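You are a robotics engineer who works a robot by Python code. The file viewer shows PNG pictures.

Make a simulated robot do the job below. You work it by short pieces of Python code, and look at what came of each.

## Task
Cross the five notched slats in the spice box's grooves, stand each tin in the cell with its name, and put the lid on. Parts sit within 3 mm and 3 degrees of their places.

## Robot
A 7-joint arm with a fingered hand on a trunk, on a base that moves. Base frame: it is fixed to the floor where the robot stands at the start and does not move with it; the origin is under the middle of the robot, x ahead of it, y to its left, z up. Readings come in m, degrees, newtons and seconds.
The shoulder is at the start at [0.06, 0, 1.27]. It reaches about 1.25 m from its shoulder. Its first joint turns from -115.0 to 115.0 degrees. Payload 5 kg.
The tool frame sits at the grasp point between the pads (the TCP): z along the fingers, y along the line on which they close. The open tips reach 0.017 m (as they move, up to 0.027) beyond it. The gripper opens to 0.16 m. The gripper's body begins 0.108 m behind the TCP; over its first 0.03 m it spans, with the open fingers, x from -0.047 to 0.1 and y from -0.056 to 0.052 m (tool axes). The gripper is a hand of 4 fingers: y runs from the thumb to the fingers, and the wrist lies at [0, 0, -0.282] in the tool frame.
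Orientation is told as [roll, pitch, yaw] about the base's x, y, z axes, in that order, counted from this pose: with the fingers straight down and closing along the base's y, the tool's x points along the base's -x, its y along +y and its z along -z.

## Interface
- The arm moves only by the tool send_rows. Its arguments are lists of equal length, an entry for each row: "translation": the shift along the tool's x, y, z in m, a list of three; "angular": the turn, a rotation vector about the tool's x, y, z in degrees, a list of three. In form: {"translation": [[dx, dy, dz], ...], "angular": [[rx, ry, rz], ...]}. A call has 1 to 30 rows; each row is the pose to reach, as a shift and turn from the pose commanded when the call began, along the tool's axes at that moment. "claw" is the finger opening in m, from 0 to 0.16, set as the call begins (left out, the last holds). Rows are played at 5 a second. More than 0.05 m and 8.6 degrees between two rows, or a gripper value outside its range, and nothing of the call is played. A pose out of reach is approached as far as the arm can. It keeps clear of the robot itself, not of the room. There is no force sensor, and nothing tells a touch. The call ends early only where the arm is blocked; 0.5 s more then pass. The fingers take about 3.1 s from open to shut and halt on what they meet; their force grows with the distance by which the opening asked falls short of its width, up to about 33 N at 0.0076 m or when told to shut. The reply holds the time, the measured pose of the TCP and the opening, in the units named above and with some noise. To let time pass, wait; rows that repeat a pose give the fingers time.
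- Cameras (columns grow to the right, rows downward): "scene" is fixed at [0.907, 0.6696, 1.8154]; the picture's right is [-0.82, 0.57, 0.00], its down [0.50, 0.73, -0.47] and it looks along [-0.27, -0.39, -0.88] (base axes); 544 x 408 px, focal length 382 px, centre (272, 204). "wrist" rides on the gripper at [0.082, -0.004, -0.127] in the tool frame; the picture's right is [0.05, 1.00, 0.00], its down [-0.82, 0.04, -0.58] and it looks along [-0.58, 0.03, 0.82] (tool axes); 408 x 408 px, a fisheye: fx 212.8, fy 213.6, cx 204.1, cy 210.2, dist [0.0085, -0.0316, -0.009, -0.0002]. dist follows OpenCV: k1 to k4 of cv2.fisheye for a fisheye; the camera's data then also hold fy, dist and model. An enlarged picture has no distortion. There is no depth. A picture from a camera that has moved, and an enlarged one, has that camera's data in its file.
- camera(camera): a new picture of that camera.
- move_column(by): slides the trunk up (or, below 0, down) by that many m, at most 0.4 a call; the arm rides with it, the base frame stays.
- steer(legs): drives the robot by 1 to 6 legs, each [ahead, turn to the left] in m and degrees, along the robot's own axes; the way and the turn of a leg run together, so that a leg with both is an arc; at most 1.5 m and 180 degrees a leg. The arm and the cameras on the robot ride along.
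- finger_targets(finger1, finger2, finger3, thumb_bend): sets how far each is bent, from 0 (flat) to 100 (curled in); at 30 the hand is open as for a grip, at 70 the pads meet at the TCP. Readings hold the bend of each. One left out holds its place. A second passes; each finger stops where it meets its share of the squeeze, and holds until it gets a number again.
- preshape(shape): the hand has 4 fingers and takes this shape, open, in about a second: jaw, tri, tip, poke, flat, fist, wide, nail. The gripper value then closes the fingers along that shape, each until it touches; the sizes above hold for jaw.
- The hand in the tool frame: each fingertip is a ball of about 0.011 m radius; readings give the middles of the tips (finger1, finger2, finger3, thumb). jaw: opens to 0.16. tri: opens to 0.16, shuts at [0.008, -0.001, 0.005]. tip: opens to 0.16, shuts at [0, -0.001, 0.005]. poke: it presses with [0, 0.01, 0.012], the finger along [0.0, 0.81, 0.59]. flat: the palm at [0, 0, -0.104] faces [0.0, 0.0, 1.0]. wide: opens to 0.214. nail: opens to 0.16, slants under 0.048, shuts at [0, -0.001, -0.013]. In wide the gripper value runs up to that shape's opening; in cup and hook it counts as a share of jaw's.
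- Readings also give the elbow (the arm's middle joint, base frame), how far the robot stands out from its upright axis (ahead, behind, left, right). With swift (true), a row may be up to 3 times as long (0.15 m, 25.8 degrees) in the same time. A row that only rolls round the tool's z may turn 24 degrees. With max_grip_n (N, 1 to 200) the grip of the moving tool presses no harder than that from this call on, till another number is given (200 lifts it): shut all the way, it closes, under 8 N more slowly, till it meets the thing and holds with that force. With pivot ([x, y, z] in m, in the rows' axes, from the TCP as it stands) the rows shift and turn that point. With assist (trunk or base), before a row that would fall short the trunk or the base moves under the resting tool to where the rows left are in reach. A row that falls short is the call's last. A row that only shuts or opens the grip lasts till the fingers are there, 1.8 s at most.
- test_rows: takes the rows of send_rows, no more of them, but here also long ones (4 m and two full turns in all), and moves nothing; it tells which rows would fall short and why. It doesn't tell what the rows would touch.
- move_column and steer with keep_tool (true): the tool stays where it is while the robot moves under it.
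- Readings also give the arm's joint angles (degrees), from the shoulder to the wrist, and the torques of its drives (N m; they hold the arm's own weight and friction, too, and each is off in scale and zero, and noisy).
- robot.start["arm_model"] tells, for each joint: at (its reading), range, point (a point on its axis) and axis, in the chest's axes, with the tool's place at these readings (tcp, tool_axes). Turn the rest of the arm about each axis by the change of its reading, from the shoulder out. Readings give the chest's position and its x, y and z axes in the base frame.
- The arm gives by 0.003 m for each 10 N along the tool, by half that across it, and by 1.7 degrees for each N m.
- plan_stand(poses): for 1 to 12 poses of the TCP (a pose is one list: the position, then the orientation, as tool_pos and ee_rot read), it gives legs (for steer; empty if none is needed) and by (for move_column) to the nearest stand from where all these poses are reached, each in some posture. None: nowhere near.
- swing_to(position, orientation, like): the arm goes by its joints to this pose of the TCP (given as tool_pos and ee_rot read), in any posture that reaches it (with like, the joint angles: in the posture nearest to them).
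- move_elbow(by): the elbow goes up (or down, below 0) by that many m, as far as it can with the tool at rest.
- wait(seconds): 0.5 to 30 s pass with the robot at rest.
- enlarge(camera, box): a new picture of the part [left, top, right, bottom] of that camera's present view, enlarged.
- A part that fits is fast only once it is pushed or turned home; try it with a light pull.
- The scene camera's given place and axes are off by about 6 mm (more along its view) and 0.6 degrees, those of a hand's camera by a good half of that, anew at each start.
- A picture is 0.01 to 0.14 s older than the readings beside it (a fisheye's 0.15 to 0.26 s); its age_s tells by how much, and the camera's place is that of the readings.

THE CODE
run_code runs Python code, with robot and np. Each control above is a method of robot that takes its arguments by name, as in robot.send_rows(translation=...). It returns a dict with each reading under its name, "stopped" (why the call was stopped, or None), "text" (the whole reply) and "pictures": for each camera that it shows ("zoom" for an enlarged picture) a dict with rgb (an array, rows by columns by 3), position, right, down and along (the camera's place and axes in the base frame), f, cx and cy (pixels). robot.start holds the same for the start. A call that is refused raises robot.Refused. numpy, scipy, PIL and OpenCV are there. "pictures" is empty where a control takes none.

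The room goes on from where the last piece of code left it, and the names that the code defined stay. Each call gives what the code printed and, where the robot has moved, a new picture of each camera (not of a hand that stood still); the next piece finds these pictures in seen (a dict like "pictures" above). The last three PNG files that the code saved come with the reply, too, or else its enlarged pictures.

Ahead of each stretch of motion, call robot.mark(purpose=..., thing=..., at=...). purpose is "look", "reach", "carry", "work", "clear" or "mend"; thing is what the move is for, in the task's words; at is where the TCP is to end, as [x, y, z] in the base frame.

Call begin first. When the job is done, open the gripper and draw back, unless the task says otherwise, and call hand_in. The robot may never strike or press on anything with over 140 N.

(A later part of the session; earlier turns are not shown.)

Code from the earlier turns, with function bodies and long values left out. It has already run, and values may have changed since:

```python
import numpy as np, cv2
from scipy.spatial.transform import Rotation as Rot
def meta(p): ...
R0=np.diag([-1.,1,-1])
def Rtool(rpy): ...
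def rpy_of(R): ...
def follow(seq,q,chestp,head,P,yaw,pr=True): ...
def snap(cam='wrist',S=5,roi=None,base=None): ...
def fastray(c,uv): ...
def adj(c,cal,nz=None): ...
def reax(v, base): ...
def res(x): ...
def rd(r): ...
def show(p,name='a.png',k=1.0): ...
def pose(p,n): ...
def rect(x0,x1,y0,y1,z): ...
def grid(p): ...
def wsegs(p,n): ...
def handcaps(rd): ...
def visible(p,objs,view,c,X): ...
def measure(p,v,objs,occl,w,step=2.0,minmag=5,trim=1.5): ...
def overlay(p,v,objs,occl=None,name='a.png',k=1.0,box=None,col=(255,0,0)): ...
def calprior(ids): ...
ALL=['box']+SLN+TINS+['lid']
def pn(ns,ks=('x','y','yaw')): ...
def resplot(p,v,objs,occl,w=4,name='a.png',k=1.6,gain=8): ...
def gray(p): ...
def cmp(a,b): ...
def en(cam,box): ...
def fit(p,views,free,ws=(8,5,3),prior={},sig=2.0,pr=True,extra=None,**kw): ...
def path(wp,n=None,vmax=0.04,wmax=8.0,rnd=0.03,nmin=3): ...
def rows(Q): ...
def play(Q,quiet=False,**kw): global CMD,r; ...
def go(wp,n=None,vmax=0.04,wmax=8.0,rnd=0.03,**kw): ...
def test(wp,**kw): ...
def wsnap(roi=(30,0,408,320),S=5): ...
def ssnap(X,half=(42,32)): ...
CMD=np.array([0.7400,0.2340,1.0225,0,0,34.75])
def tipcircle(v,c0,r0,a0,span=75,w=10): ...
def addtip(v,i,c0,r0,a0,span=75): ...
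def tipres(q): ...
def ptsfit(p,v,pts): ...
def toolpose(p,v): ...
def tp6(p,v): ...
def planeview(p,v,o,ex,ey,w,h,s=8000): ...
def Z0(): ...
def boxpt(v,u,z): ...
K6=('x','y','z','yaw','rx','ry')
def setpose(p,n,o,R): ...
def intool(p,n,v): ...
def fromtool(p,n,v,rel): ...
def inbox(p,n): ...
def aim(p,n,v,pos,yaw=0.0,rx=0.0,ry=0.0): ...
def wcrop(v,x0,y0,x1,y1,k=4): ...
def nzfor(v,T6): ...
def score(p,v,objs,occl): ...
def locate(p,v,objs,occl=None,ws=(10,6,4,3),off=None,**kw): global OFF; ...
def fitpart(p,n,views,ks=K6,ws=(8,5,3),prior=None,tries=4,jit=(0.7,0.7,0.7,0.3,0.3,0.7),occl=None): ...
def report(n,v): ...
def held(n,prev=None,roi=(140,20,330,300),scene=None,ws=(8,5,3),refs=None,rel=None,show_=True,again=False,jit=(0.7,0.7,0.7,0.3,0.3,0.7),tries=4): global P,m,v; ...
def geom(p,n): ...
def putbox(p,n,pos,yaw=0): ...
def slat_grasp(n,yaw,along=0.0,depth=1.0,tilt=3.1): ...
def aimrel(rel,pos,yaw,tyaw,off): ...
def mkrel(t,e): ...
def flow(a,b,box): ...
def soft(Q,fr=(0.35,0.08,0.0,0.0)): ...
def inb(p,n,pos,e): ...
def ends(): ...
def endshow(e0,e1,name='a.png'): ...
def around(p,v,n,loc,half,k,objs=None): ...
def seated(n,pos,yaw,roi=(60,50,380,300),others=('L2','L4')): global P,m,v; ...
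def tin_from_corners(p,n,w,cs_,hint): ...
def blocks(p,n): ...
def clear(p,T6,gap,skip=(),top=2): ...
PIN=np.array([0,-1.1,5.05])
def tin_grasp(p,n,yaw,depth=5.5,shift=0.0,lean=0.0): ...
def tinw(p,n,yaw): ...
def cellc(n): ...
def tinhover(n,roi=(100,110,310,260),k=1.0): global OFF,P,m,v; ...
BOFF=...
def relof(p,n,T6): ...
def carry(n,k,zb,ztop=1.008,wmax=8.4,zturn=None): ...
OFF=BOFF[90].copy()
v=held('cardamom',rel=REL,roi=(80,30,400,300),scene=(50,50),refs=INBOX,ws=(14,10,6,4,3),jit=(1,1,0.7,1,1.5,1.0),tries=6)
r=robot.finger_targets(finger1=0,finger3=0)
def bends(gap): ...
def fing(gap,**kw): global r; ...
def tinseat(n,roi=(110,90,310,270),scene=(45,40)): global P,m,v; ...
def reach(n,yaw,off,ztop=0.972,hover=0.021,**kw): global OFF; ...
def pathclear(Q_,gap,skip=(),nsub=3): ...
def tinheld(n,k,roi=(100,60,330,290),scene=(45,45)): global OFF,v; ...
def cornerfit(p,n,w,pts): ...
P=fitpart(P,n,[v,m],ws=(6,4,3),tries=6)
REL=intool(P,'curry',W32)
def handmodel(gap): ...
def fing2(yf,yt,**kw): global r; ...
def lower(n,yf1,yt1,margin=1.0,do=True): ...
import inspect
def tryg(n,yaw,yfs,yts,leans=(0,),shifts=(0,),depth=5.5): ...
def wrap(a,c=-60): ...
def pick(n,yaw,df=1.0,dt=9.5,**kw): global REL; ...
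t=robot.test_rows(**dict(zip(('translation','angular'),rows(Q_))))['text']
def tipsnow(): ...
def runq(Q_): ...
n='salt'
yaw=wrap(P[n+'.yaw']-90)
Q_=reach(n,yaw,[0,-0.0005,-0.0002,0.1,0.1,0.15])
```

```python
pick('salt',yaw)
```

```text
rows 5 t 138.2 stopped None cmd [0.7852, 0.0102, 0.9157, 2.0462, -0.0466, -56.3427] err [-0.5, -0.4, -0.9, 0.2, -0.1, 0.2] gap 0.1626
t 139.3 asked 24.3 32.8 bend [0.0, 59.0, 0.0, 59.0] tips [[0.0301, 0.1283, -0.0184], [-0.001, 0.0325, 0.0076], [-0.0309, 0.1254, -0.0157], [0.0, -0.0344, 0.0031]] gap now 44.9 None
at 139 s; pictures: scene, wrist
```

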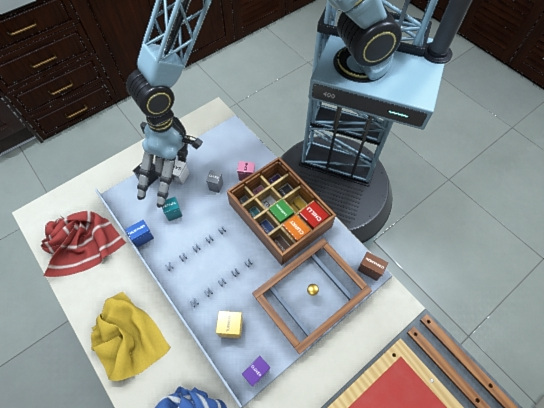

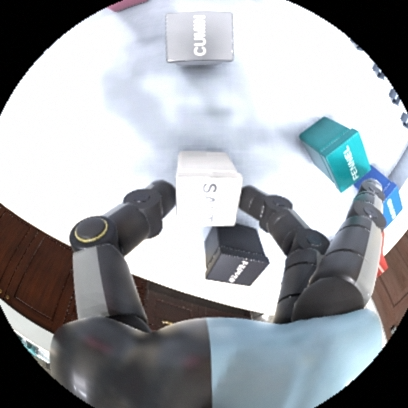

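```python
Q_=carry('salt',-90,56)
runq(Q_);tinheld('salt',-90)
```

```text
[  0.626    0.2406   0.9719   2.1829  -0.1    -86.0293]
rows 17 t 142.8 stopped None cmd [0.626, 0.2406, 0.9719, 2.1829, -0.1, -86.0293] err [-0.5, -0.1, -0.5, 0.0, 0.0, 0.4] gap 0.1525
  tips [[0.0301, 0.1283, -0.0184], [-0.0001, 0.0321, 0.0076], [-0.0309, 0.1254, -0.0157], [-0.0001, -0.0354, 0.004]] bend [0.0, 59.0, 0.0, 59.0] 
  q [25.4, 15.3, 12.5, 130.9, -7.6, 32.4, 23.5] tau [-0.39, -23.63, 1.02, -11.14, 0.05, -0.49, -0.07] trunk [-0.495, 0.495]
W39 noise [0.06, -0.13, -0.02, -1.07, 1.08, 0.4] sd [0.05, 0.05, 0.02, 0.08, 0.06, 0.06] [('box', 550, 0.65), ('S1', 88, 0.29), ('L2', 69, 0.52), ('S3', 73, 0.26), ('L4', 112, 1.18), ('S5', 38, 0.4), ('cardamom', 91, 0.8), ('curry', 51, 1.16), ('chilli', 62, 0.32)] off [-1.99 -0.14 -0.7   0.01  0.01  0.33]
salt x=622.37(0.30) y=239.82(0.15) z=56.57(0.22) yaw=3.91(0.21) rx=-1.06(0.12) ry=2.80(0.33) [('W39', 126, 0.3), ('M39', 90, 0.99)]
in box [7.08, -41.8, 56.57] [-1.06, 2.8, -0.21]
in tool [-0.41, -3.72, 53.88] [-0.98, -4.99, 90.39]
off centre [-0.8   0.06] planned in tool [ 0.   -3.   54.97]
at 143 s; pictures: scene, wrist, a.png
```

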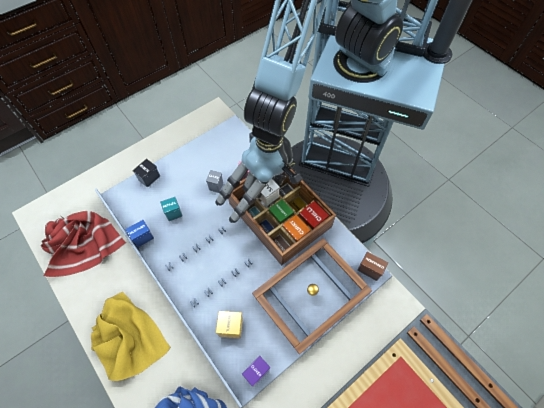

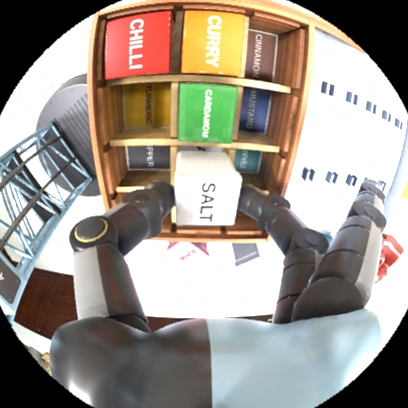

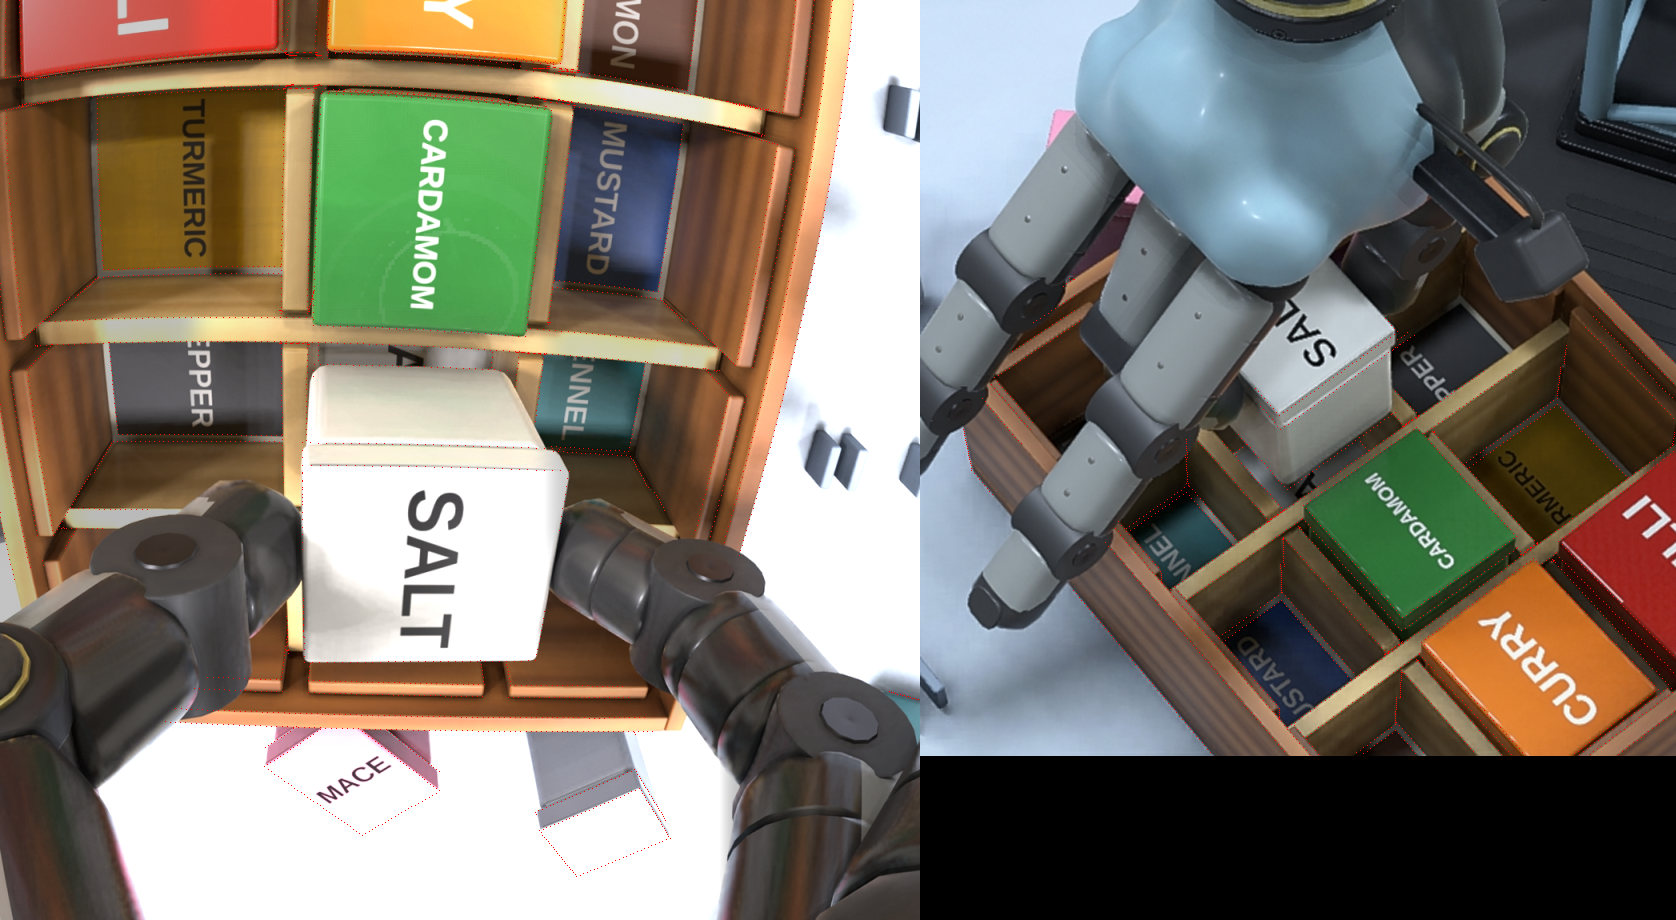

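```python
n='mace';print(inbox(P,n))
res=[]
for k in (90,-90,0,180):
    yaw_=wrap(P[n+'.yaw']+k);w=tinw(P,n,yaw_)
    for le in (-40,-30,-20,-10,0,10,20,30,40):
        for sh in (-6,-3,0,3,6):
            G=tin_grasp(P,n,yaw_,lean=le,shift=sh)
            c=clear(P,G,(w/2+14,w/2+15,7.3,4.2),skip=[n,'salt'],top=2)
            res.append((c[0][0],k,le,sh,c))
for k in (90,-90,0,180):
    print('k',k)
    for x in sorted([x for x in res if x[1]==k],reverse=True)[:12]:print('  ',x[1:])
```

```text
(array([  -3.62459745, -158.98493554,    0.        ]), array([  0.        ,   0.        , 133.85414412]))
k 90
   (90, 40, -6, [(5.7, 'box', 'thumb'), (14.7, 'L4', 'thumb')])
   (90, 30, -6, [(4.2, 'box', 'thumb'), (14.8, 'L4', 'thumb')])
   (90, 40, -3, [(3.6, 'box', 'thumb'), (12.0, 'L4', 'thumb')])
   (90, 30, -3, [(2.2, 'box', 'thumb'), (12.0, 'L4', 'thumb')])
   (90, 20, -6, [(1.6, 'box', 'thumb'), (14.8, 'L4', 'thumb')])
   (90, 40, 0, [(1.5, 'box', 'thumb'), (9.3, 'L4', 'thumb')])
   (90, 30, 0, [(0.2, 'box', 'thumb'), (9.4, 'L4', 'thumb')])
   (90, 20, -3, [(-0.4, 'box', 'thumb'), (12.1, 'L4', 'thumb')])
   (90, 40, 3, [(-0.6, 'box', 'thumb'), (6.8, 'L4', 'thumb')])
   (90, 10, -6, [(-1.2, 'box', 'thumb'), (14.8, 'L4', 'thumb')])
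   (90, 30, 3, [(-1.8, 'box', 'thumb'), (6.8, 'L4', 'thumb')])
   (90, 20, 0, [(-2.5, 'box', 'thumb'), (9.5, 'L4', 'thumb')])
k -90
   (-90, -40, 6, [(1.9, 'box', 'finger'), (15.1, 'L4', 'finger')])
   (-90, -40, 3, [(-0.2, 'box', 'finger'), (12.3, 'L4', 'finger')])
   (-90, -30, 6, [(-0.3, 'box', 'finger'), (15.2, 'L4', 'finger')])
   (-90, -30, 3, [(-2.3, 'box', 'finger'), (12.4, 'L4', 'finger')])
   (-90, -40, 0, [(-2.3, 'box', 'finger'), (9.6, 'L4', 'finger')])
   (-90, -20, 6, [(-2.6, 'box', 'finger'), (15.3, 'L4', 'finger')])
   (-90, -30, 0, [(-4.4, 'box', 'finger'), (9.7, 'L4', 'finger')])
   (-90, -40, -3, [(-4.4, 'box', 'finger'), (7.0, 'L4', 'finger')])
   (-90, -20, 3, [(-4.7, 'box', 'finger'), (12.5, 'L4', 'finger')])
   (-90, -10, 6, [(-5.1, 'box', 'finger'), (15.0, 'L4', 'finger')])
   (-90, -40, -6, [(-6.4, 'box', 'finger'), (4.5, 'L4', 'finger')])
   (-90, -30, -3, [(-6.5, 'box', 'finger'), (7.1, 'L4', 'finger')])
k 0
   (0, -40, 6, [(11.0, 'box', 'thumb'), (19.2, 'L2', 'thumb')])
   (0, -40, 3, [(8.8, 'box', 'thumb'), (17.5, 'L2', 'thumb')])
   (0, -30, 6, [(8.6, 'box', 'thumb'), (18.8, 'L2', 'thumb')])
   (0, -40, 0, [(6.7, 'box', 'thumb'), (16.0, 'L2', 'thumb')])
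   (0, -30, 3, [(6.4, 'box', 'thumb'), (17.2, 'L2', 'thumb')])
   (0, -20, 6, [(5.6, 'box', 'thumb'), (18.2, 'L2', 'thumb')])
   (0, -40, -3, [(4.5, 'box', 'thumb'), (14.6, 'L2', 'thumb')])
   (0, -30, 0, [(4.3, 'box', 'thumb'), (15.6, 'L2', 'thumb')])
   (0, -20, 3, [(3.6, 'box', 'thumb'), (16.6, 'L2', 'thumb')])
   (0, -10, 6, [(2.6, 'box', 'thumb'), (17.5, 'L2', 'thumb')])
   (0, -40, -6, [(2.3, 'box', 'thumb'), (13.4, 'L2', 'thumb')])
   (0, -30, -3, [(2.2, 'box', 'thumb'), (14.3, 'L2', 'thumb')])
k 180
   (180, 40, -3, [(4.6, 'box', 'spare'), (15.7, 'L2', 'finger')])
   (180, 40, -6, [(4.6, 'box', 'spare'), (17.5, 'cumin', 'spare')])
   (180, 40, 0, [(3.4, 'box', 'finger'), (13.9, 'L2', 'finger')])
   (180, 30, -3, [(3.3, 'box', 'finger'), (15.1, 'L2', 'finger')])
   (180, 30, -6, [(3.3, 'box', 'spare'), (17.1, 'L2', 'finger')])
   (180, 20, -6, [(2.2, 'box', 'spare'), (16.2, 'L2', 'finger')])
   (180, 40, 3, [(1.2, 'box', 'finger'), (12.1, 'L2', 'finger')])
   (180, 30, 0, [(1.1, 'box', 'finger'), (13.3, 'L2', 'finger')])
   (180, 20, -3, [(0.8, 'box', 'finger'), (14.3, 'L2', 'finger')])
   (180, 10, -6, [(0.3, 'box', 'finger'), (15.2, 'L2', 'finger')])
   (180, 40, 6, [(-0.9, 'box', 'finger'), (10.5, 'L2', 'finger')])
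   (180, 30, 3, [(-1.0, 'box', 'finger'), (11.6, 'L2', 'finger')])
at 143 s; pictures: none, as the robot has not moved
```

```python
n='mace';yaw_=wrap(P[n+'.yaw']+90);w=tinw(P,n,yaw_)
Pq=putbox(dict(P),'salt',[*cellc('salt'),8.0])
for le,sh in ((20,-6),(25,-4),(30,-3),(30,-4),(35,-3)):
    G=tin_grasp(P,n,yaw_,lean=le,shift=sh);rel=relof(P,n,G)
    c0=clear(Pq,G,(w/2+15,w/2+15.5,7.3,4.2),skip=[n],top=2)
    for zb in np.arange(9,50,0.5):
        A=aimrel(rel,[*cellc(n),zb],0,94,np.zeros(6));c=min(clear(Pq,A,g,skip=[n])[0] for g in((32,35,7.5,4),(38,40,7,4)))
        if c[0]>=1:break
    print(le,sh,c0,'drop',zb-8,c,A.round(3),G.round(3))
lower('salt',38.3,39.0)
tinseat('salt')
```

```text
20 -6 [(1.4, 'box', 'thumb'), (14.6, 'L4', 'thumb')] drop 4.5 (1.0, 'L4', 'finger') [ 0.625  0.2    0.928  2.183 20.    94.121] [   0.616    0.116    0.915    2.183   20.    -132.025]
25 -4 [(1.4, 'box', 'thumb'), (12.8, 'L4', 'thumb')] drop 4.5 (1.0, 'L4', 'finger') [ 0.625  0.198  0.928  2.183 25.    94.121] [   0.617    0.117    0.915    2.183   25.    -132.025]
30 -3 [(2.0, 'box', 'thumb'), (11.8, 'L4', 'thumb')] drop 4.5 (1.1, 'L2', 'thumb') [ 0.625  0.198  0.928  2.183 30.    94.121] [   0.617    0.117    0.915    2.183   30.    -132.025]
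30 -4 [(2.6, 'box', 'thumb'), (12.7, 'L4', 'thumb')] drop 4.5 (1.1, 'L2', 'thumb') [ 0.625  0.199  0.928  2.183 30.    94.121] [   0.616    0.117    0.915    2.183   30.    -132.025]
35 -3 [(3.3, 'box', 'thumb'), (11.8, 'L4', 'thumb')] drop 7.5 (1.2, 'box', 'spare') [ 0.625  0.198  0.93   2.183 35.    94.121] [   0.617    0.117    0.915    2.183   35.    -132.025]
release at 15.0 drop 7.0 (1.3, 'L4', 'thumb') [  0.6242   0.2394   0.9304   4.9789   0.9558 -85.8269]
rows 9 t 144.9 stopped None cmd [0.6242, 0.2394, 0.9304, 4.9789, 0.9558, -85.8269] err [-0.8, -0.5, 0.3, -0.2, -0.2, 0.2] gap 0.1525
t 145.9 asked 38.3 39.0 bend [0.0, 56.0, 0.0, 55.0] tips [[0.0301, 0.1283, -0.0184], [0.0004, 0.0375, 0.0065], [-0.0309, 0.1254, -0.0157], [-0.0002, -0.042, 0.0041]] gap now 57.5 None
W40 noise [0.2, -0.06, -0.05, 0.32, -0.15, -0.57] sd [0.05, 0.05, 0.03, 0.04, 0.05, 0.08] [('box', 300, 0.63), ('S1', 80, 0.32), ('L2', 66, 0.4), ('S3', 16, 0.32), ('L4', 131, 0.52), ('S5', 24, 0.62), ('cardamom', 45, 0.55)] off [-1.64 -0.75 -0.26  0.    0.02  0.19]
salt x=623.45(0.40) y=239.54(0.38) z=9.29(0.26) yaw=4.26(0.20) rx=-0.01(0.30) ry=0.01(0.44) [('W40', 126, 0.18), ('M40', 63, 0.74)]
free fit: off centre [ 0.25 -0.3   1.29] angles [-0.01  0.01  0.14]
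salt x=623.87(0.06) y=238.98(0.05) yaw=4.38(0.19) [('W40', 124, 0.57), ('M40', 66, 0.4)]
standing: off centre [ 0.63 -0.89 -0.  ] angles [0.   0.   0.26]
at 146 s; pictures: scene, wrist, a.png
```

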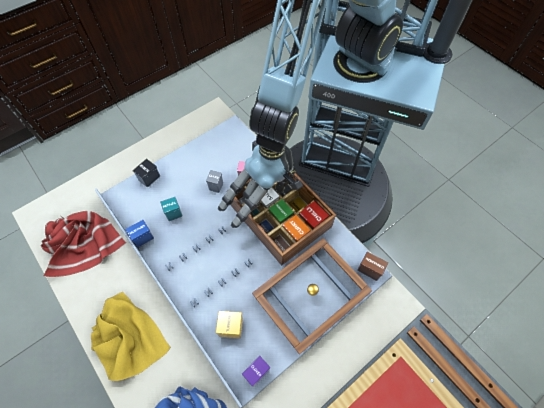

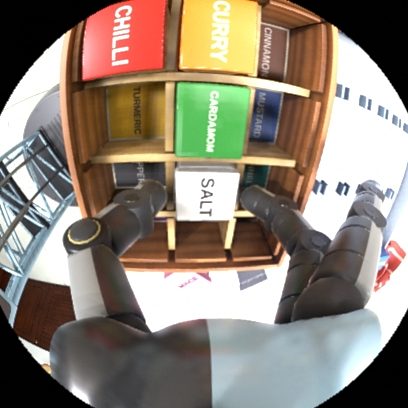

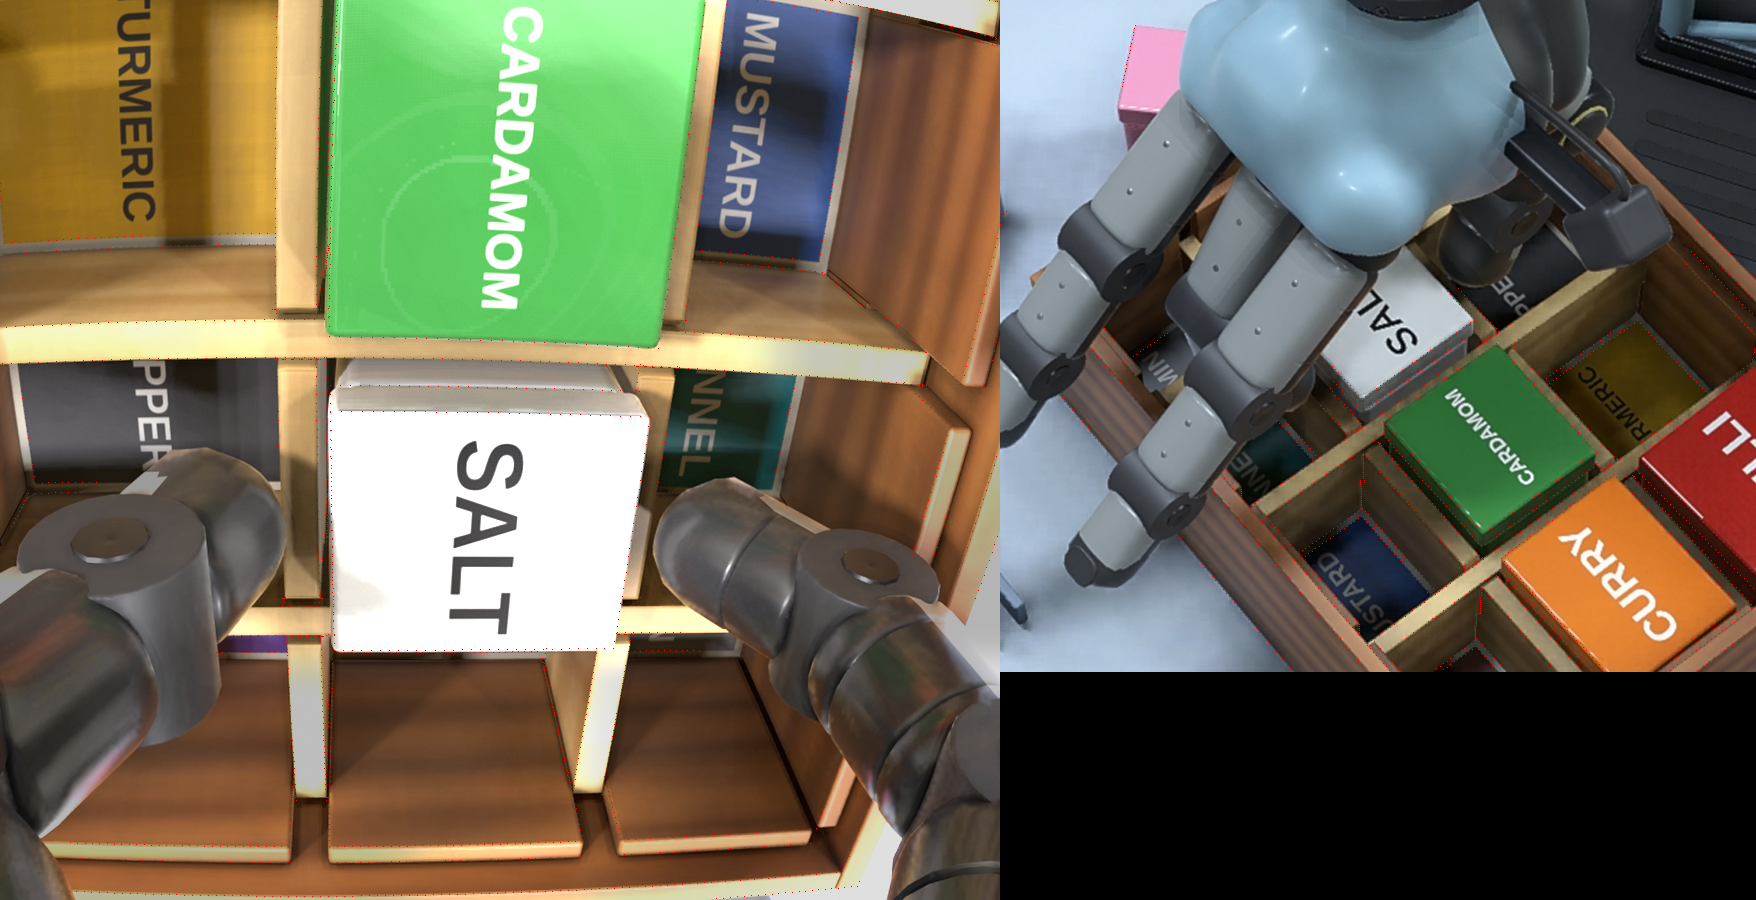

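```python
n='mace';yaw=wrap(P[n+'.yaw']+90);kw=dict(lean=30,shift=-4)
G=tin_grasp(P,n,yaw,**kw);Rg=Rtool(G[3:])
for g in (tipsnow(),(38,39,7,4)):
  for nm,d in (('vert',np.array([0,0,1.])),('tool',-Rg[:,2]/-Rg[2,2]*1.0),('half',(np.array([0,0,1.])+Rg[:,2]/Rg[2,2])/2)):
    d=d*np.sign(d[2])
    print(np.round(g,1),nm,d.round(2),[clear(P,G+np.r_[d*h/1000,0,0,0],g,skip=[n])[0][0] for h in (0,5,10,15,21,30,40)],[clear(P,G+np.r_[d*h/1000,0,0,0],g,skip=[x for x in ALL if x!=n])[0][0] for h in (0,5,10,15,21)])
print(clear(P,G,tipsnow(),top=5))
```

```text
[37.5 42.   6.5  4.1] vert [0. 0. 1.] [1.1, 1.7, 1.7, 1.7, 1.7, 3.0, 9.2] [4.3, 4.3, 5.0, 7.0, 10.8]
[37.5 42.   6.5  4.1] tool [-0.42 -0.4   1.  ] [1.1, 3.5, 5.3, 7.2, 9.4, 13.5, 20.7] [4.3, 4.1, 4.6, 6.5, 10.2]
[37.5 42.   6.5  4.1] half [-0.21 -0.2   1.  ] [1.1, 2.6, 3.5, 4.4, 5.5, 8.2, 14.5] [4.3, 4.2, 4.8, 6.8, 10.5]
[38 39  7  4] vert [0. 0. 1.] [2.5, 3.3, 3.5, 3.6, 3.8, 5.1, 10.8] [2.6, 2.6, 3.2, 5.3, 9.1]
[38 39  7  4] tool [-0.42 -0.4   1.  ] [2.5, 5.1, 7.2, 9.2, 11.5, 15.7, 22.7] [2.6, 2.8, 3.6, 5.8, 9.7]
[38 39  7  4] half [-0.21 -0.2   1.  ] [2.5, 4.2, 5.3, 6.4, 7.7, 10.3, 16.4] [2.6, 2.7, 3.4, 5.5, 9.4]
[(1.1, 'box', 'thumb'), (4.3, 'mace', 'finger'), (11.6, 'L4', 'thumb'), (29.4, 'cumin', 'finger'), (49.2, 'S5', 'thumb')]
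at 146 s; pictures: none, as the robot has not moved
```

```python
def reach2(n,yaw,off,ztop=0.972,hover=0.021,**kw):
    global OFF
    OFF=np.array(off,float);G=tin_grasp(P,n,yaw,**kw)-OFF;print(G.round(4))
    robot.mark(purpose='reach',thing=n+' tin',at=G[:3].round(4).tolist())
    Rg=Rtool([0,kw.get('lean',0),yaw]);d=np.r_[Rg[:,2]/Rg[2,2],0,0,0]
    up=CMD.copy();up[2]=max(ztop,CMD[2]+0.012);Hv=G+d*hover;ab=G+d*(ztop-0.003-G[2])
    return soft(path([up,ab,Hv],vmax=0.04,wmax=8.4,rnd=[0.025,0.02]),fr=(0.25,0.03,0))
def pick(n,yaw,df=1.0,dt=9.5,**kw):
    global REL
    Gt=tin_grasp(P,n,yaw,**kw);G=Gt-OFF*[1,1,0.5,0.5,0.5,1];REL=relof(P,n,Gt);w=tinw(P,n,yaw)
    Rg=Rtool([0,kw.get('lean',0),yaw]);dd=np.r_[Rg[:,2]/Rg[2,2],0,0,0]
    d=CMD[2]-G[2];play([G+dd*d*f for f in (0.8,0.5,0.22,0.05,0)],quiet=True)
    fing2(w/2+df,w/2+dt,finger1=0,finger3=0)
Q_=reach2(n,yaw,[-0.001,0,-0.0002,0.1,0.1,0.15],ztop=0.976,**kw)
print(Q_[-1],Q_[-6])
pathclear(Q_,tipsnow())
print(robot.test_rows(**dict(zip(('translation','angular'),rows(Q_))))['text'])
```

```text
[   0.6174    0.1167    0.9153    2.0829   29.9    -132.1751]
[   0.60928867    0.10769043    0.93625276    2.08285018   29.9        -132.17510967] [   0.59799881    0.10594247    0.97280245    2.35398457   27.19014238 -127.83582427]
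14 rows; least room [(3.8, 'salt', 'finger', 1)] mid [(21.9, 'box', 'thumb', 7)]
would fall short: row 9, 10, 11, 12, 13, 14 (row 9: joint 4 at its end (1 is at the shoulder); short by 0.01 m and 4.0 degrees; the last pose is in reach with the trunk moved by -0.1 m; with assist the robot looks for a place from which the rows are in reach)
fingertips at the last pose, as now bent (base frame): [[0.714, 0.033, 0.97], [0.64, 0.083, 0.932], [0.679, -0.004, 0.939], [0.581, 0.137, 0.931]]
at 146 s; pictures: scene, wrist
```

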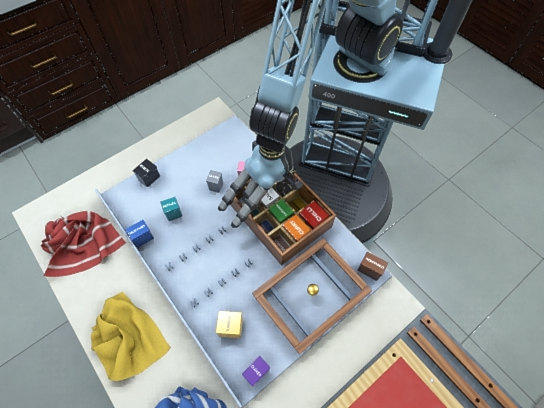

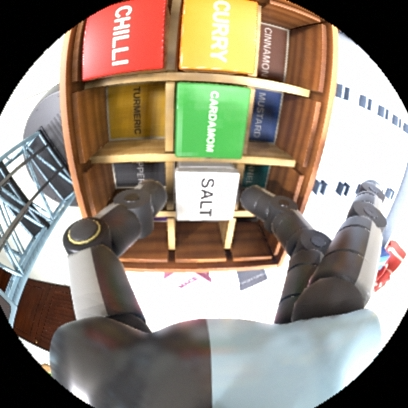

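```python
def tst(Q):
    return robot.test_rows(**dict(zip(('translation','angular'),rows(Q))))['text'].split('\n')[0]
for le,sh in ((18,-6),(20,-6),(22,-5),(25,-5)):
    kw_=dict(lean=le,shift=sh);G=tin_grasp(P,n,yaw,**kw_)
    Rg=Rtool([0,le,yaw]);d=np.r_[Rg[:,2]/Rg[2,2],0,0,0]
    up=CMD.copy();up[2]=0.976
    Q=path([up,G+d*0.055,G],vmax=0.04,wmax=8.4,rnd=[0.025,0.02])
    print(le,sh,len(Q),clear(P,G,(38,39,7,4),skip=[n])[0],tst(Q))
```

```text
18 -6 11 (0.7, 'box', 'thumb') every row is in reach
20 -6 11 (1.3, 'box', 'thumb') every row is in reach
22 -5 11 (1.2, 'box', 'thumb') every row is in reach
25 -5 12 (1.9, 'box', 'thumb') would fall short: row 9, 10, 11, 12 (row 9: joint 4 at its end (1 is at the shoulder); short by 0.008 m and 3.0 degrees; the last pose is in reach with the trunk moved by -0.05 m; with assist the robot looks for a place from which the rows are in reach)
at 146 s; pictures: scene, wrist
```

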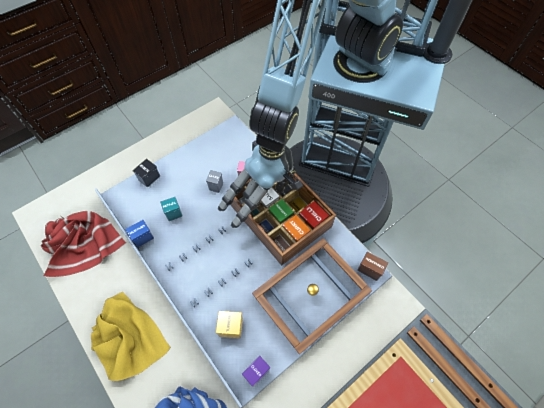

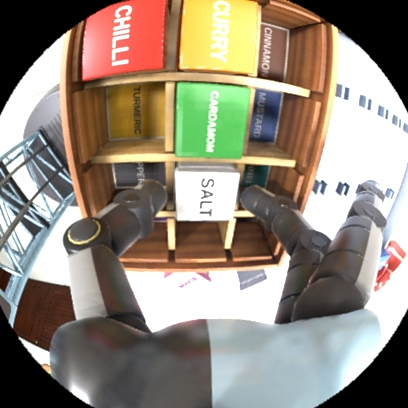

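```python
def tin_grasp(p,n,yaw,depth=5.5,shift=0.0,lean=0.0,ysh=0.0):
    o,R=pose(p,n);w=tinw(p,n,yaw);roll=np.degrees(np.arctan2(2.5,w+19))
    R1=Rtool([0,0,yaw]);Rt=R1@Rot.from_euler('y',lean,degrees=True).as_matrix()@R0@Rot.from_euler('x',roll,degrees=True).as_matrix()@R0
    X=o+R@np.array([0,0,p['ht']-depth])+R1[:,0]*shift+R1[:,1]*ysh-Rt@PIN;e=rpy_of(Rt);e[2]=yaw+(e[2]-yaw+180)%360-180
    return np.r_[X/1000,e]
def pick(n,yaw,df=1.0,dt=9.5,**kw):
    global REL
    Gt=tin_grasp(P,n,yaw,**kw);G=Gt-OFF*[1,1,0.5,0.5,0.5,1];REL=relof(P,n,Gt);w=tinw(P,n,yaw);ys=kw.get('ysh',0)
    Rg=Rtool([0,kw.get('lean',0),yaw]);dd=np.r_[Rg[:,2]/Rg[2,2],0,0,0]
    d=CMD[2]-G[2];play([G+dd*d*f for f in (0.8,0.5,0.22,0.05,0)],quiet=True)
    fing2(w/2+df-ys,w/2+dt+ys,finger1=0,finger3=0)
kw=dict(lean=20,shift=-6,ysh=4.0,depth=5.0)
G=tin_grasp(P,n,yaw,**kw);print(clear(P,G,tipsnow(),top=4))
Q_=reach2(n,yaw,[-0.001,0,-0.0002,0.1,0.1,0.15],ztop=0.976,**kw)
pathclear(Q_,tipsnow())
runq(Q_);tinhover(n,roi=(90,120,320,300))
```

```text
[(1.6, 'mace', 'thumb'), (2.7, 'box', 'thumb'), (14.9, 'L4', 'thumb'), (28.4, 'cumin', 'finger')]
[   0.6196    0.1131    0.9161    2.0829   19.9    -132.1751]
13 rows; least room [(3.9, 'salt', 'finger', 1)] mid [(21.6, 'box', 'thumb', 7)]
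rows 13 t 148.8 stopped None cmd [0.6145, 0.1075, 0.9371, 2.0829, 19.9, -132.1751] err [1.0, -1.5, -1.0, 0.1, 0.0, 0.3] gap 0.1586
  tips [[0.0301, 0.1283, -0.0184], [0.0, 0.0386, 0.0052], [-0.0309, 0.1254, -0.0157], [-0.0001, -0.042, 0.0038]] bend [0.0, 56.0, 0.0, 56.0] 
  q [61.6, 14.5, 23.1, 145.5, 50.6, 11.4, -11.6] tau [-0.17, -18.52, 1.85, -7.91, 0.24, -0.27, -0.13] trunk [-0.495, 0.495]
scene: moved [ 0.19 -0.14  0.24] [('M41', 'mace', 98, 0.18)]
W41 noise [0.05, -0.01, -0.0, 0.47, 0.95, -0.26] sd [0.06, 0.08, 0.04, 0.09, 0.05, 0.16] [('box', 111, 0.35), ('L4', 25, 0.62), ('S5', 30, 0.2), ('mace', 77, 0.35), ('cumin', 63, 0.57)] off [ 0.13 -0.03 -0.29  0.11  0.06  0.33]
in box [-3.62, -158.98, 0.0] [0.0, 0.0, 133.85]
in tool [-12.21, -8.65, 76.31] [19.97, 2.13, -89.83]
at 149 s; pictures: scene, wrist, a.png
```

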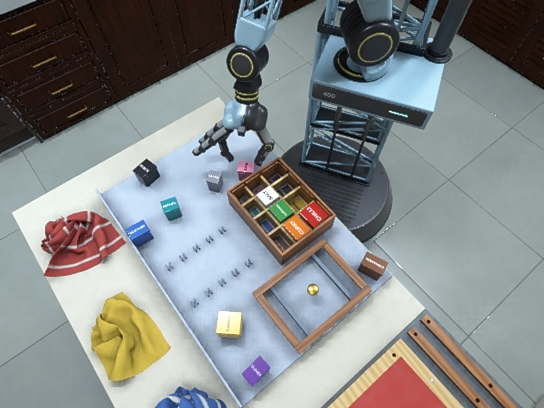

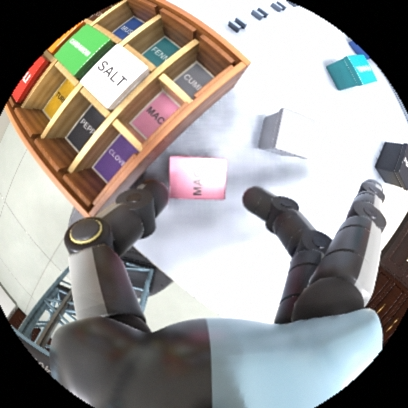

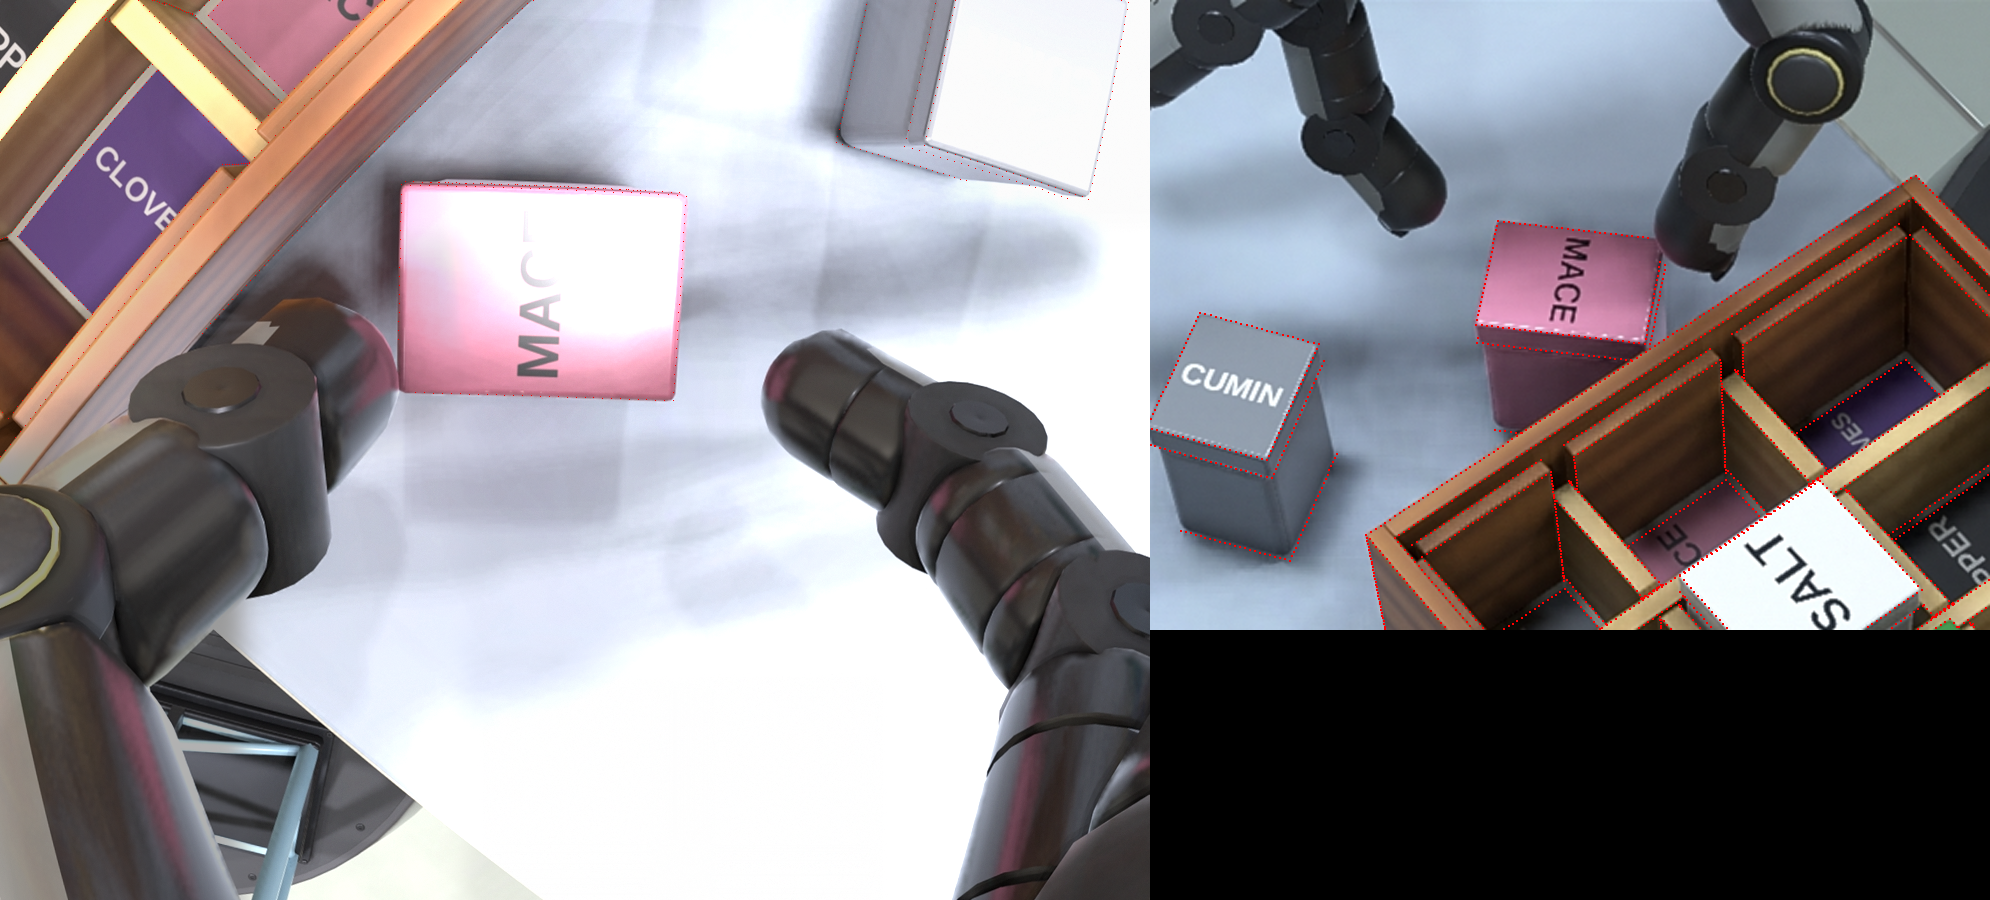

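```python
kw=dict(lean=20,shift=-6,ysh=3.5,depth=5.0)
print(clear(P,tin_grasp(P,n,yaw,**kw),tipsnow(),top=3))
pick('mace',yaw,**kw)
m=ssnap((pose(P,'mace')[0]+[0,0,35])/1000,half=(40,30));overlay(P,m,ALL,name='a.png',k=2.0)
```

```text
[(2.1, 'mace', 'thumb'), (2.3, 'box', 'thumb'), (14.8, 'L4', 'thumb')]
rows 5 t 150.0 stopped None cmd [0.6181, 0.1135, 0.9161, 2.1267, 19.9692, -132.3563] err [0.6, -1.1, 0.0, -0.0, -0.3, 0.1] gap 0.1586
t 151.3 asked 20.8 36.3 bend [0.0, 61.0, 0.0, 56.0] tips [[0.0301, 0.1283, -0.0184], [0.0, 0.0283, 0.0065], [-0.0309, 0.1254, -0.0157], [-0.0001, -0.0385, 0.0046]] gap now 44.8 None
at 151 s; pictures: scene, wrist, a.png
```

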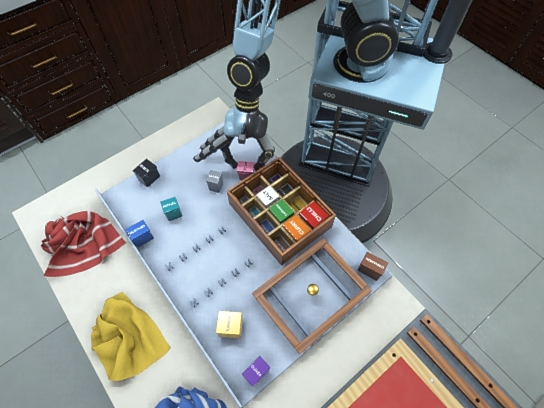

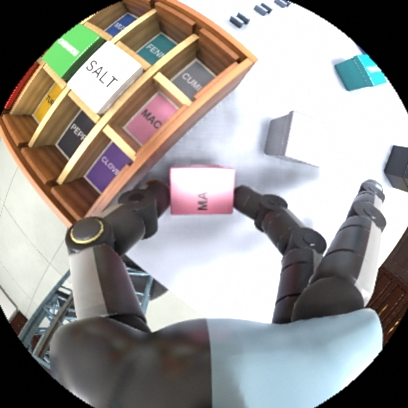

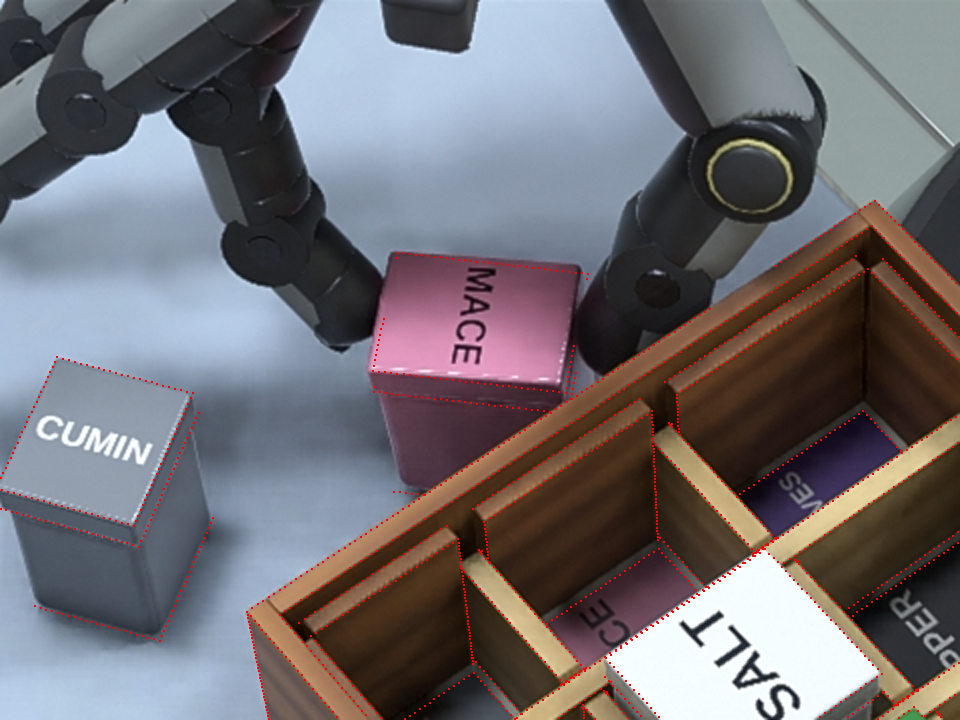

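```python
A=aimrel(REL,[*cellc(n),78],0,P['box.yaw']+90,BOFF[90]);print(A.round(4))
robot.mark(purpose='carry',thing='mace tin',at=(A[:3]-[0,0,0.066]).round(4).tolist())
up=CMD.copy();up[2]=1.012;up[1]-=0.002
Q1=np.array([CMD+(up-CMD)*f for f in (0.08,0.3,0.6,0.88,1.0)]);Q1[-1,5]+=5
S=Q1[-1];N=27
Q2=np.array([S+(A-S)*(i+1)/N for i in range(N)])
s=(np.arange(N)+1)/N;Q2[:,2]=S[2]+(A[2]-S[2])*np.clip((s-0.6)/0.4,0,1)
Q2=soft(Q2,fr=(0.3,0.06,0,0));print(len(Q2),np.abs(np.diff(Q2[:,5])).max())
runq(Q1);runq(Q2);tinheld(n,90,roi=(100,90,330,290))
```

```text
[ 0.6217  0.2017  0.9941  2.1829 19.9    94.0707]
30 8.20100180264339
rows 5 t 152.8 stopped None cmd [0.6181, 0.1115, 1.012, 2.1267, 19.9692, -127.3563] err [-0.6, -0.7, -0.2, -0.0, 0.0, 0.1] gap 0.1573
  tips [[0.0301, 0.1283, -0.0184], [0.0, 0.0283, 0.0065], [-0.0309, 0.1254, -0.0157], [0.0, -0.0398, 0.0053]] bend [0.0, 61.0, 0.0, 58.0] 
  q [53.2, 4.4, 13.3, 141.9, 36.0, 25.6, 0.8] tau [-0.23, -16.36, 0.41, -10.77, 0.45, -0.38, -0.1] trunk [-0.495, 0.495]
rows 30 t 158.9 stopped None cmd [0.6217, 0.2017, 0.9941, 2.1829, 19.9, 94.0707] err [1.0, -1.0, -1.3, 0.1, 0.0, -0.2] gap 0.1574
  tips [[0.0301, 0.1283, -0.0184], [0.0, 0.0283, 0.0065], [-0.0309, 0.1254, -0.0157], [0.0, -0.0398, 0.0053]] bend [0.0, 61.0, 0.0, 58.0] 
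  q [42.8, 21.7, 39.7, 126.2, -37.6, 55.7, -125.5] tau [-0.89, -23.13, 3.93, -9.99, -0.3, 0.53, -0.04] trunk [-0.495, 0.495]
W42 noise [-0.08, -0.05, -0.09, 0.92, -2.15, -0.92] sd [0.05, 0.07, 0.03, 0.13, 0.08, 0.13] [('box', 499, 0.59), ('S1', 56, 0.39), ('L2', 99, 0.51), ('S3', 77, 0.16), ('L4', 96, 1.33), ('cardamom', 79, 0.43), ('curry', 17, 1.06), ('chilli', 31, 1.65), ('salt', 33, 0.79)] off [ 0.73 -1.26 -0.6   0.13  0.22 -0.21]
mace x=628.07(0.45) y=193.49(0.10) z=77.60(0.39) yaw=3.94(0.19) rx=2.00(0.14) ry=-1.33(0.51) [('W42', 98, 0.28), ('M42', 9, 0.35)]
in box [9.43, -88.41, 77.6] [2.0, -1.33, -0.18]
in tool [-12.15, -7.39, 54.12] [22.14, 3.6, -89.62]
off centre [1.55 1.3 ] planned in tool [-11.62  -6.48  54.35]
at 159 s; pictures: scene, wrist, a.png
```

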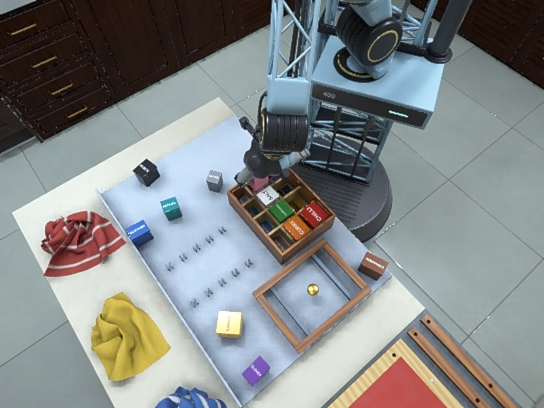

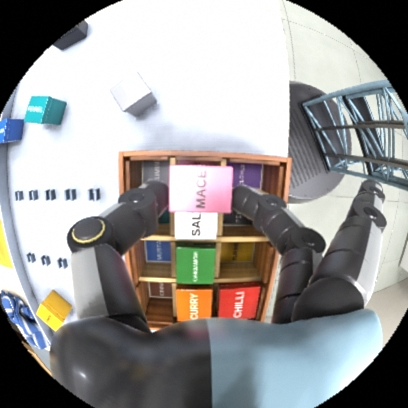

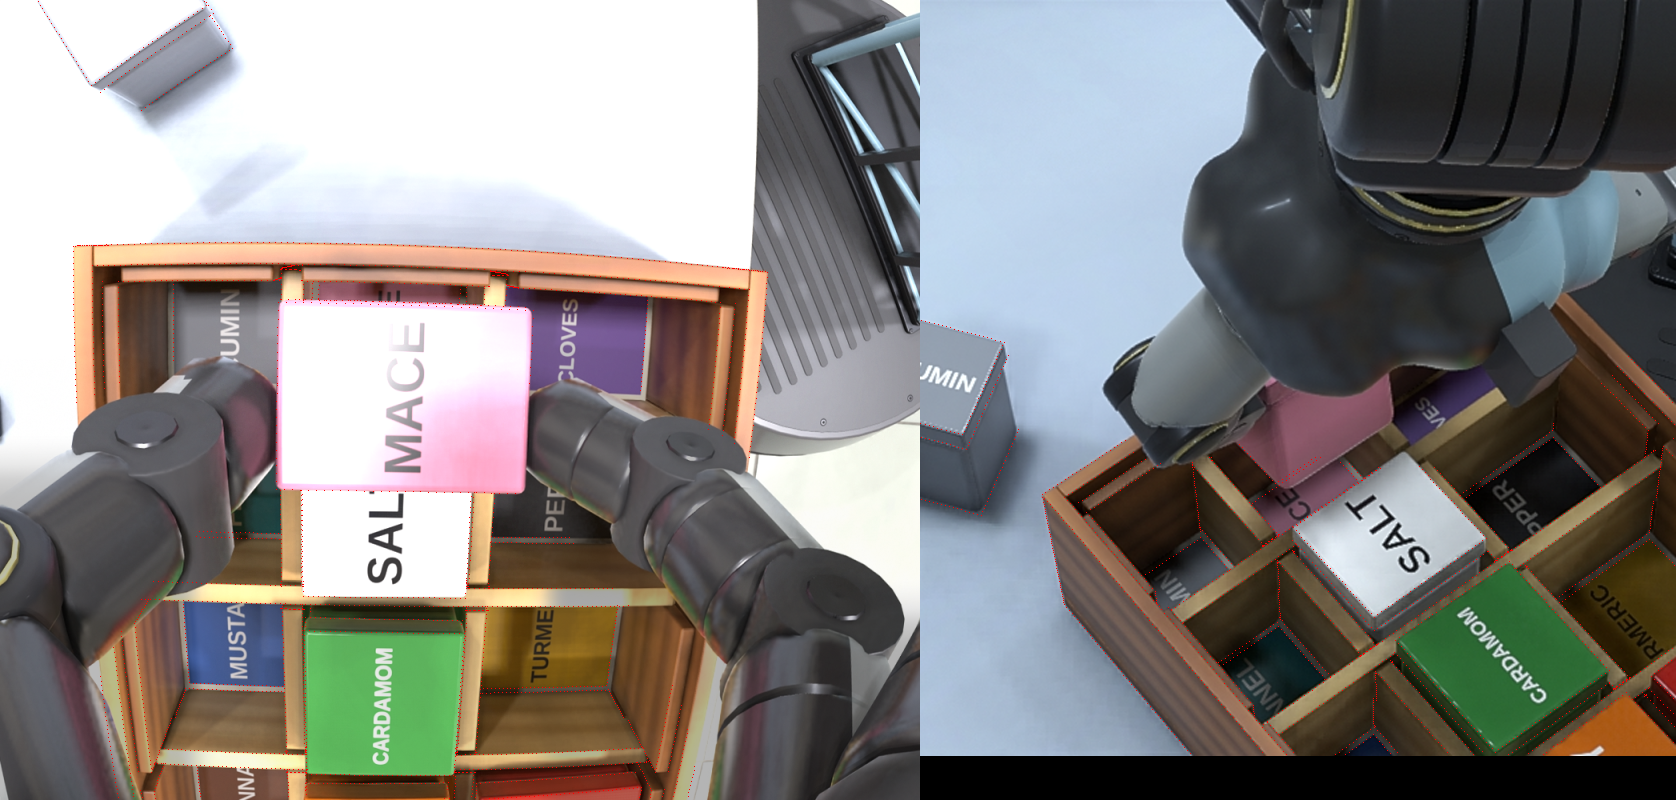

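```python
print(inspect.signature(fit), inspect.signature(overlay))
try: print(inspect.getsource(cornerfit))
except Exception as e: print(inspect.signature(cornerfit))
o,R=pose(P,'mace');top=o+R@np.array([0,0,55.5])
cands=[]
for rx in (2,5,8,11,14):
    q=dict(P);q['mace.rx']=rx;o2,R2=pose(q,'mace');d=top-(o2+R2@np.array([0,0,55.5]))
    for k,x in zip('xyz',d):q['mace.'+k]+=x
    try:
        q=fit(q,[(v,['mace'],ALL),(m,['mace'],ALL)],pn(['mace'],K6),ws=(8,5,3),pr=False)
        print(rx,[round(q['mace.'+k],2) for k in K6],fit.parts,round(score(q,v,['mace'],ALL),1),round(score(q,m,['mace'],ALL),1));cands.append(q)
    except Exception as e:print(rx,e)
a=overlay(P,m,['mace'],name=None,k=4);h,w_=a.shape[:2]
show(a[int(h*.4):int(h*.75),int(w_*.35):int(w_*.75)])
```

```text
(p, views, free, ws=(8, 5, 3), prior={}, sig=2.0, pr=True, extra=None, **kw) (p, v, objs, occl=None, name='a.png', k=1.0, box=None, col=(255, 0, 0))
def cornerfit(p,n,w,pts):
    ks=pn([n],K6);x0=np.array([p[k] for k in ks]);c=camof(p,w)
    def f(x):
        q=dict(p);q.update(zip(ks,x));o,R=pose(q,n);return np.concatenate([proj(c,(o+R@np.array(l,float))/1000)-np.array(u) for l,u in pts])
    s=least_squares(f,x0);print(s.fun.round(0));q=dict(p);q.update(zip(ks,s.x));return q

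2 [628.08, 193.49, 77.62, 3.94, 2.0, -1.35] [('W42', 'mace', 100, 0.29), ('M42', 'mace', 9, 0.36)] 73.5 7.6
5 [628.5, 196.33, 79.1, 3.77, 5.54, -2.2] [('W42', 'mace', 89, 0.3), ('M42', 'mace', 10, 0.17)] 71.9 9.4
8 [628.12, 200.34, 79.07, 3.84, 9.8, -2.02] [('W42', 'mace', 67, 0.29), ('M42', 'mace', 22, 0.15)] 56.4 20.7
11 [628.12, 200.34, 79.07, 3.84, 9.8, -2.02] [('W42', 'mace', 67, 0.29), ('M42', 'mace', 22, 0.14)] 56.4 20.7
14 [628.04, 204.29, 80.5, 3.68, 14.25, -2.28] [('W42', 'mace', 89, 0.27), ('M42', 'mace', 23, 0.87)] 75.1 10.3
at 159 s; pictures: a.png
```

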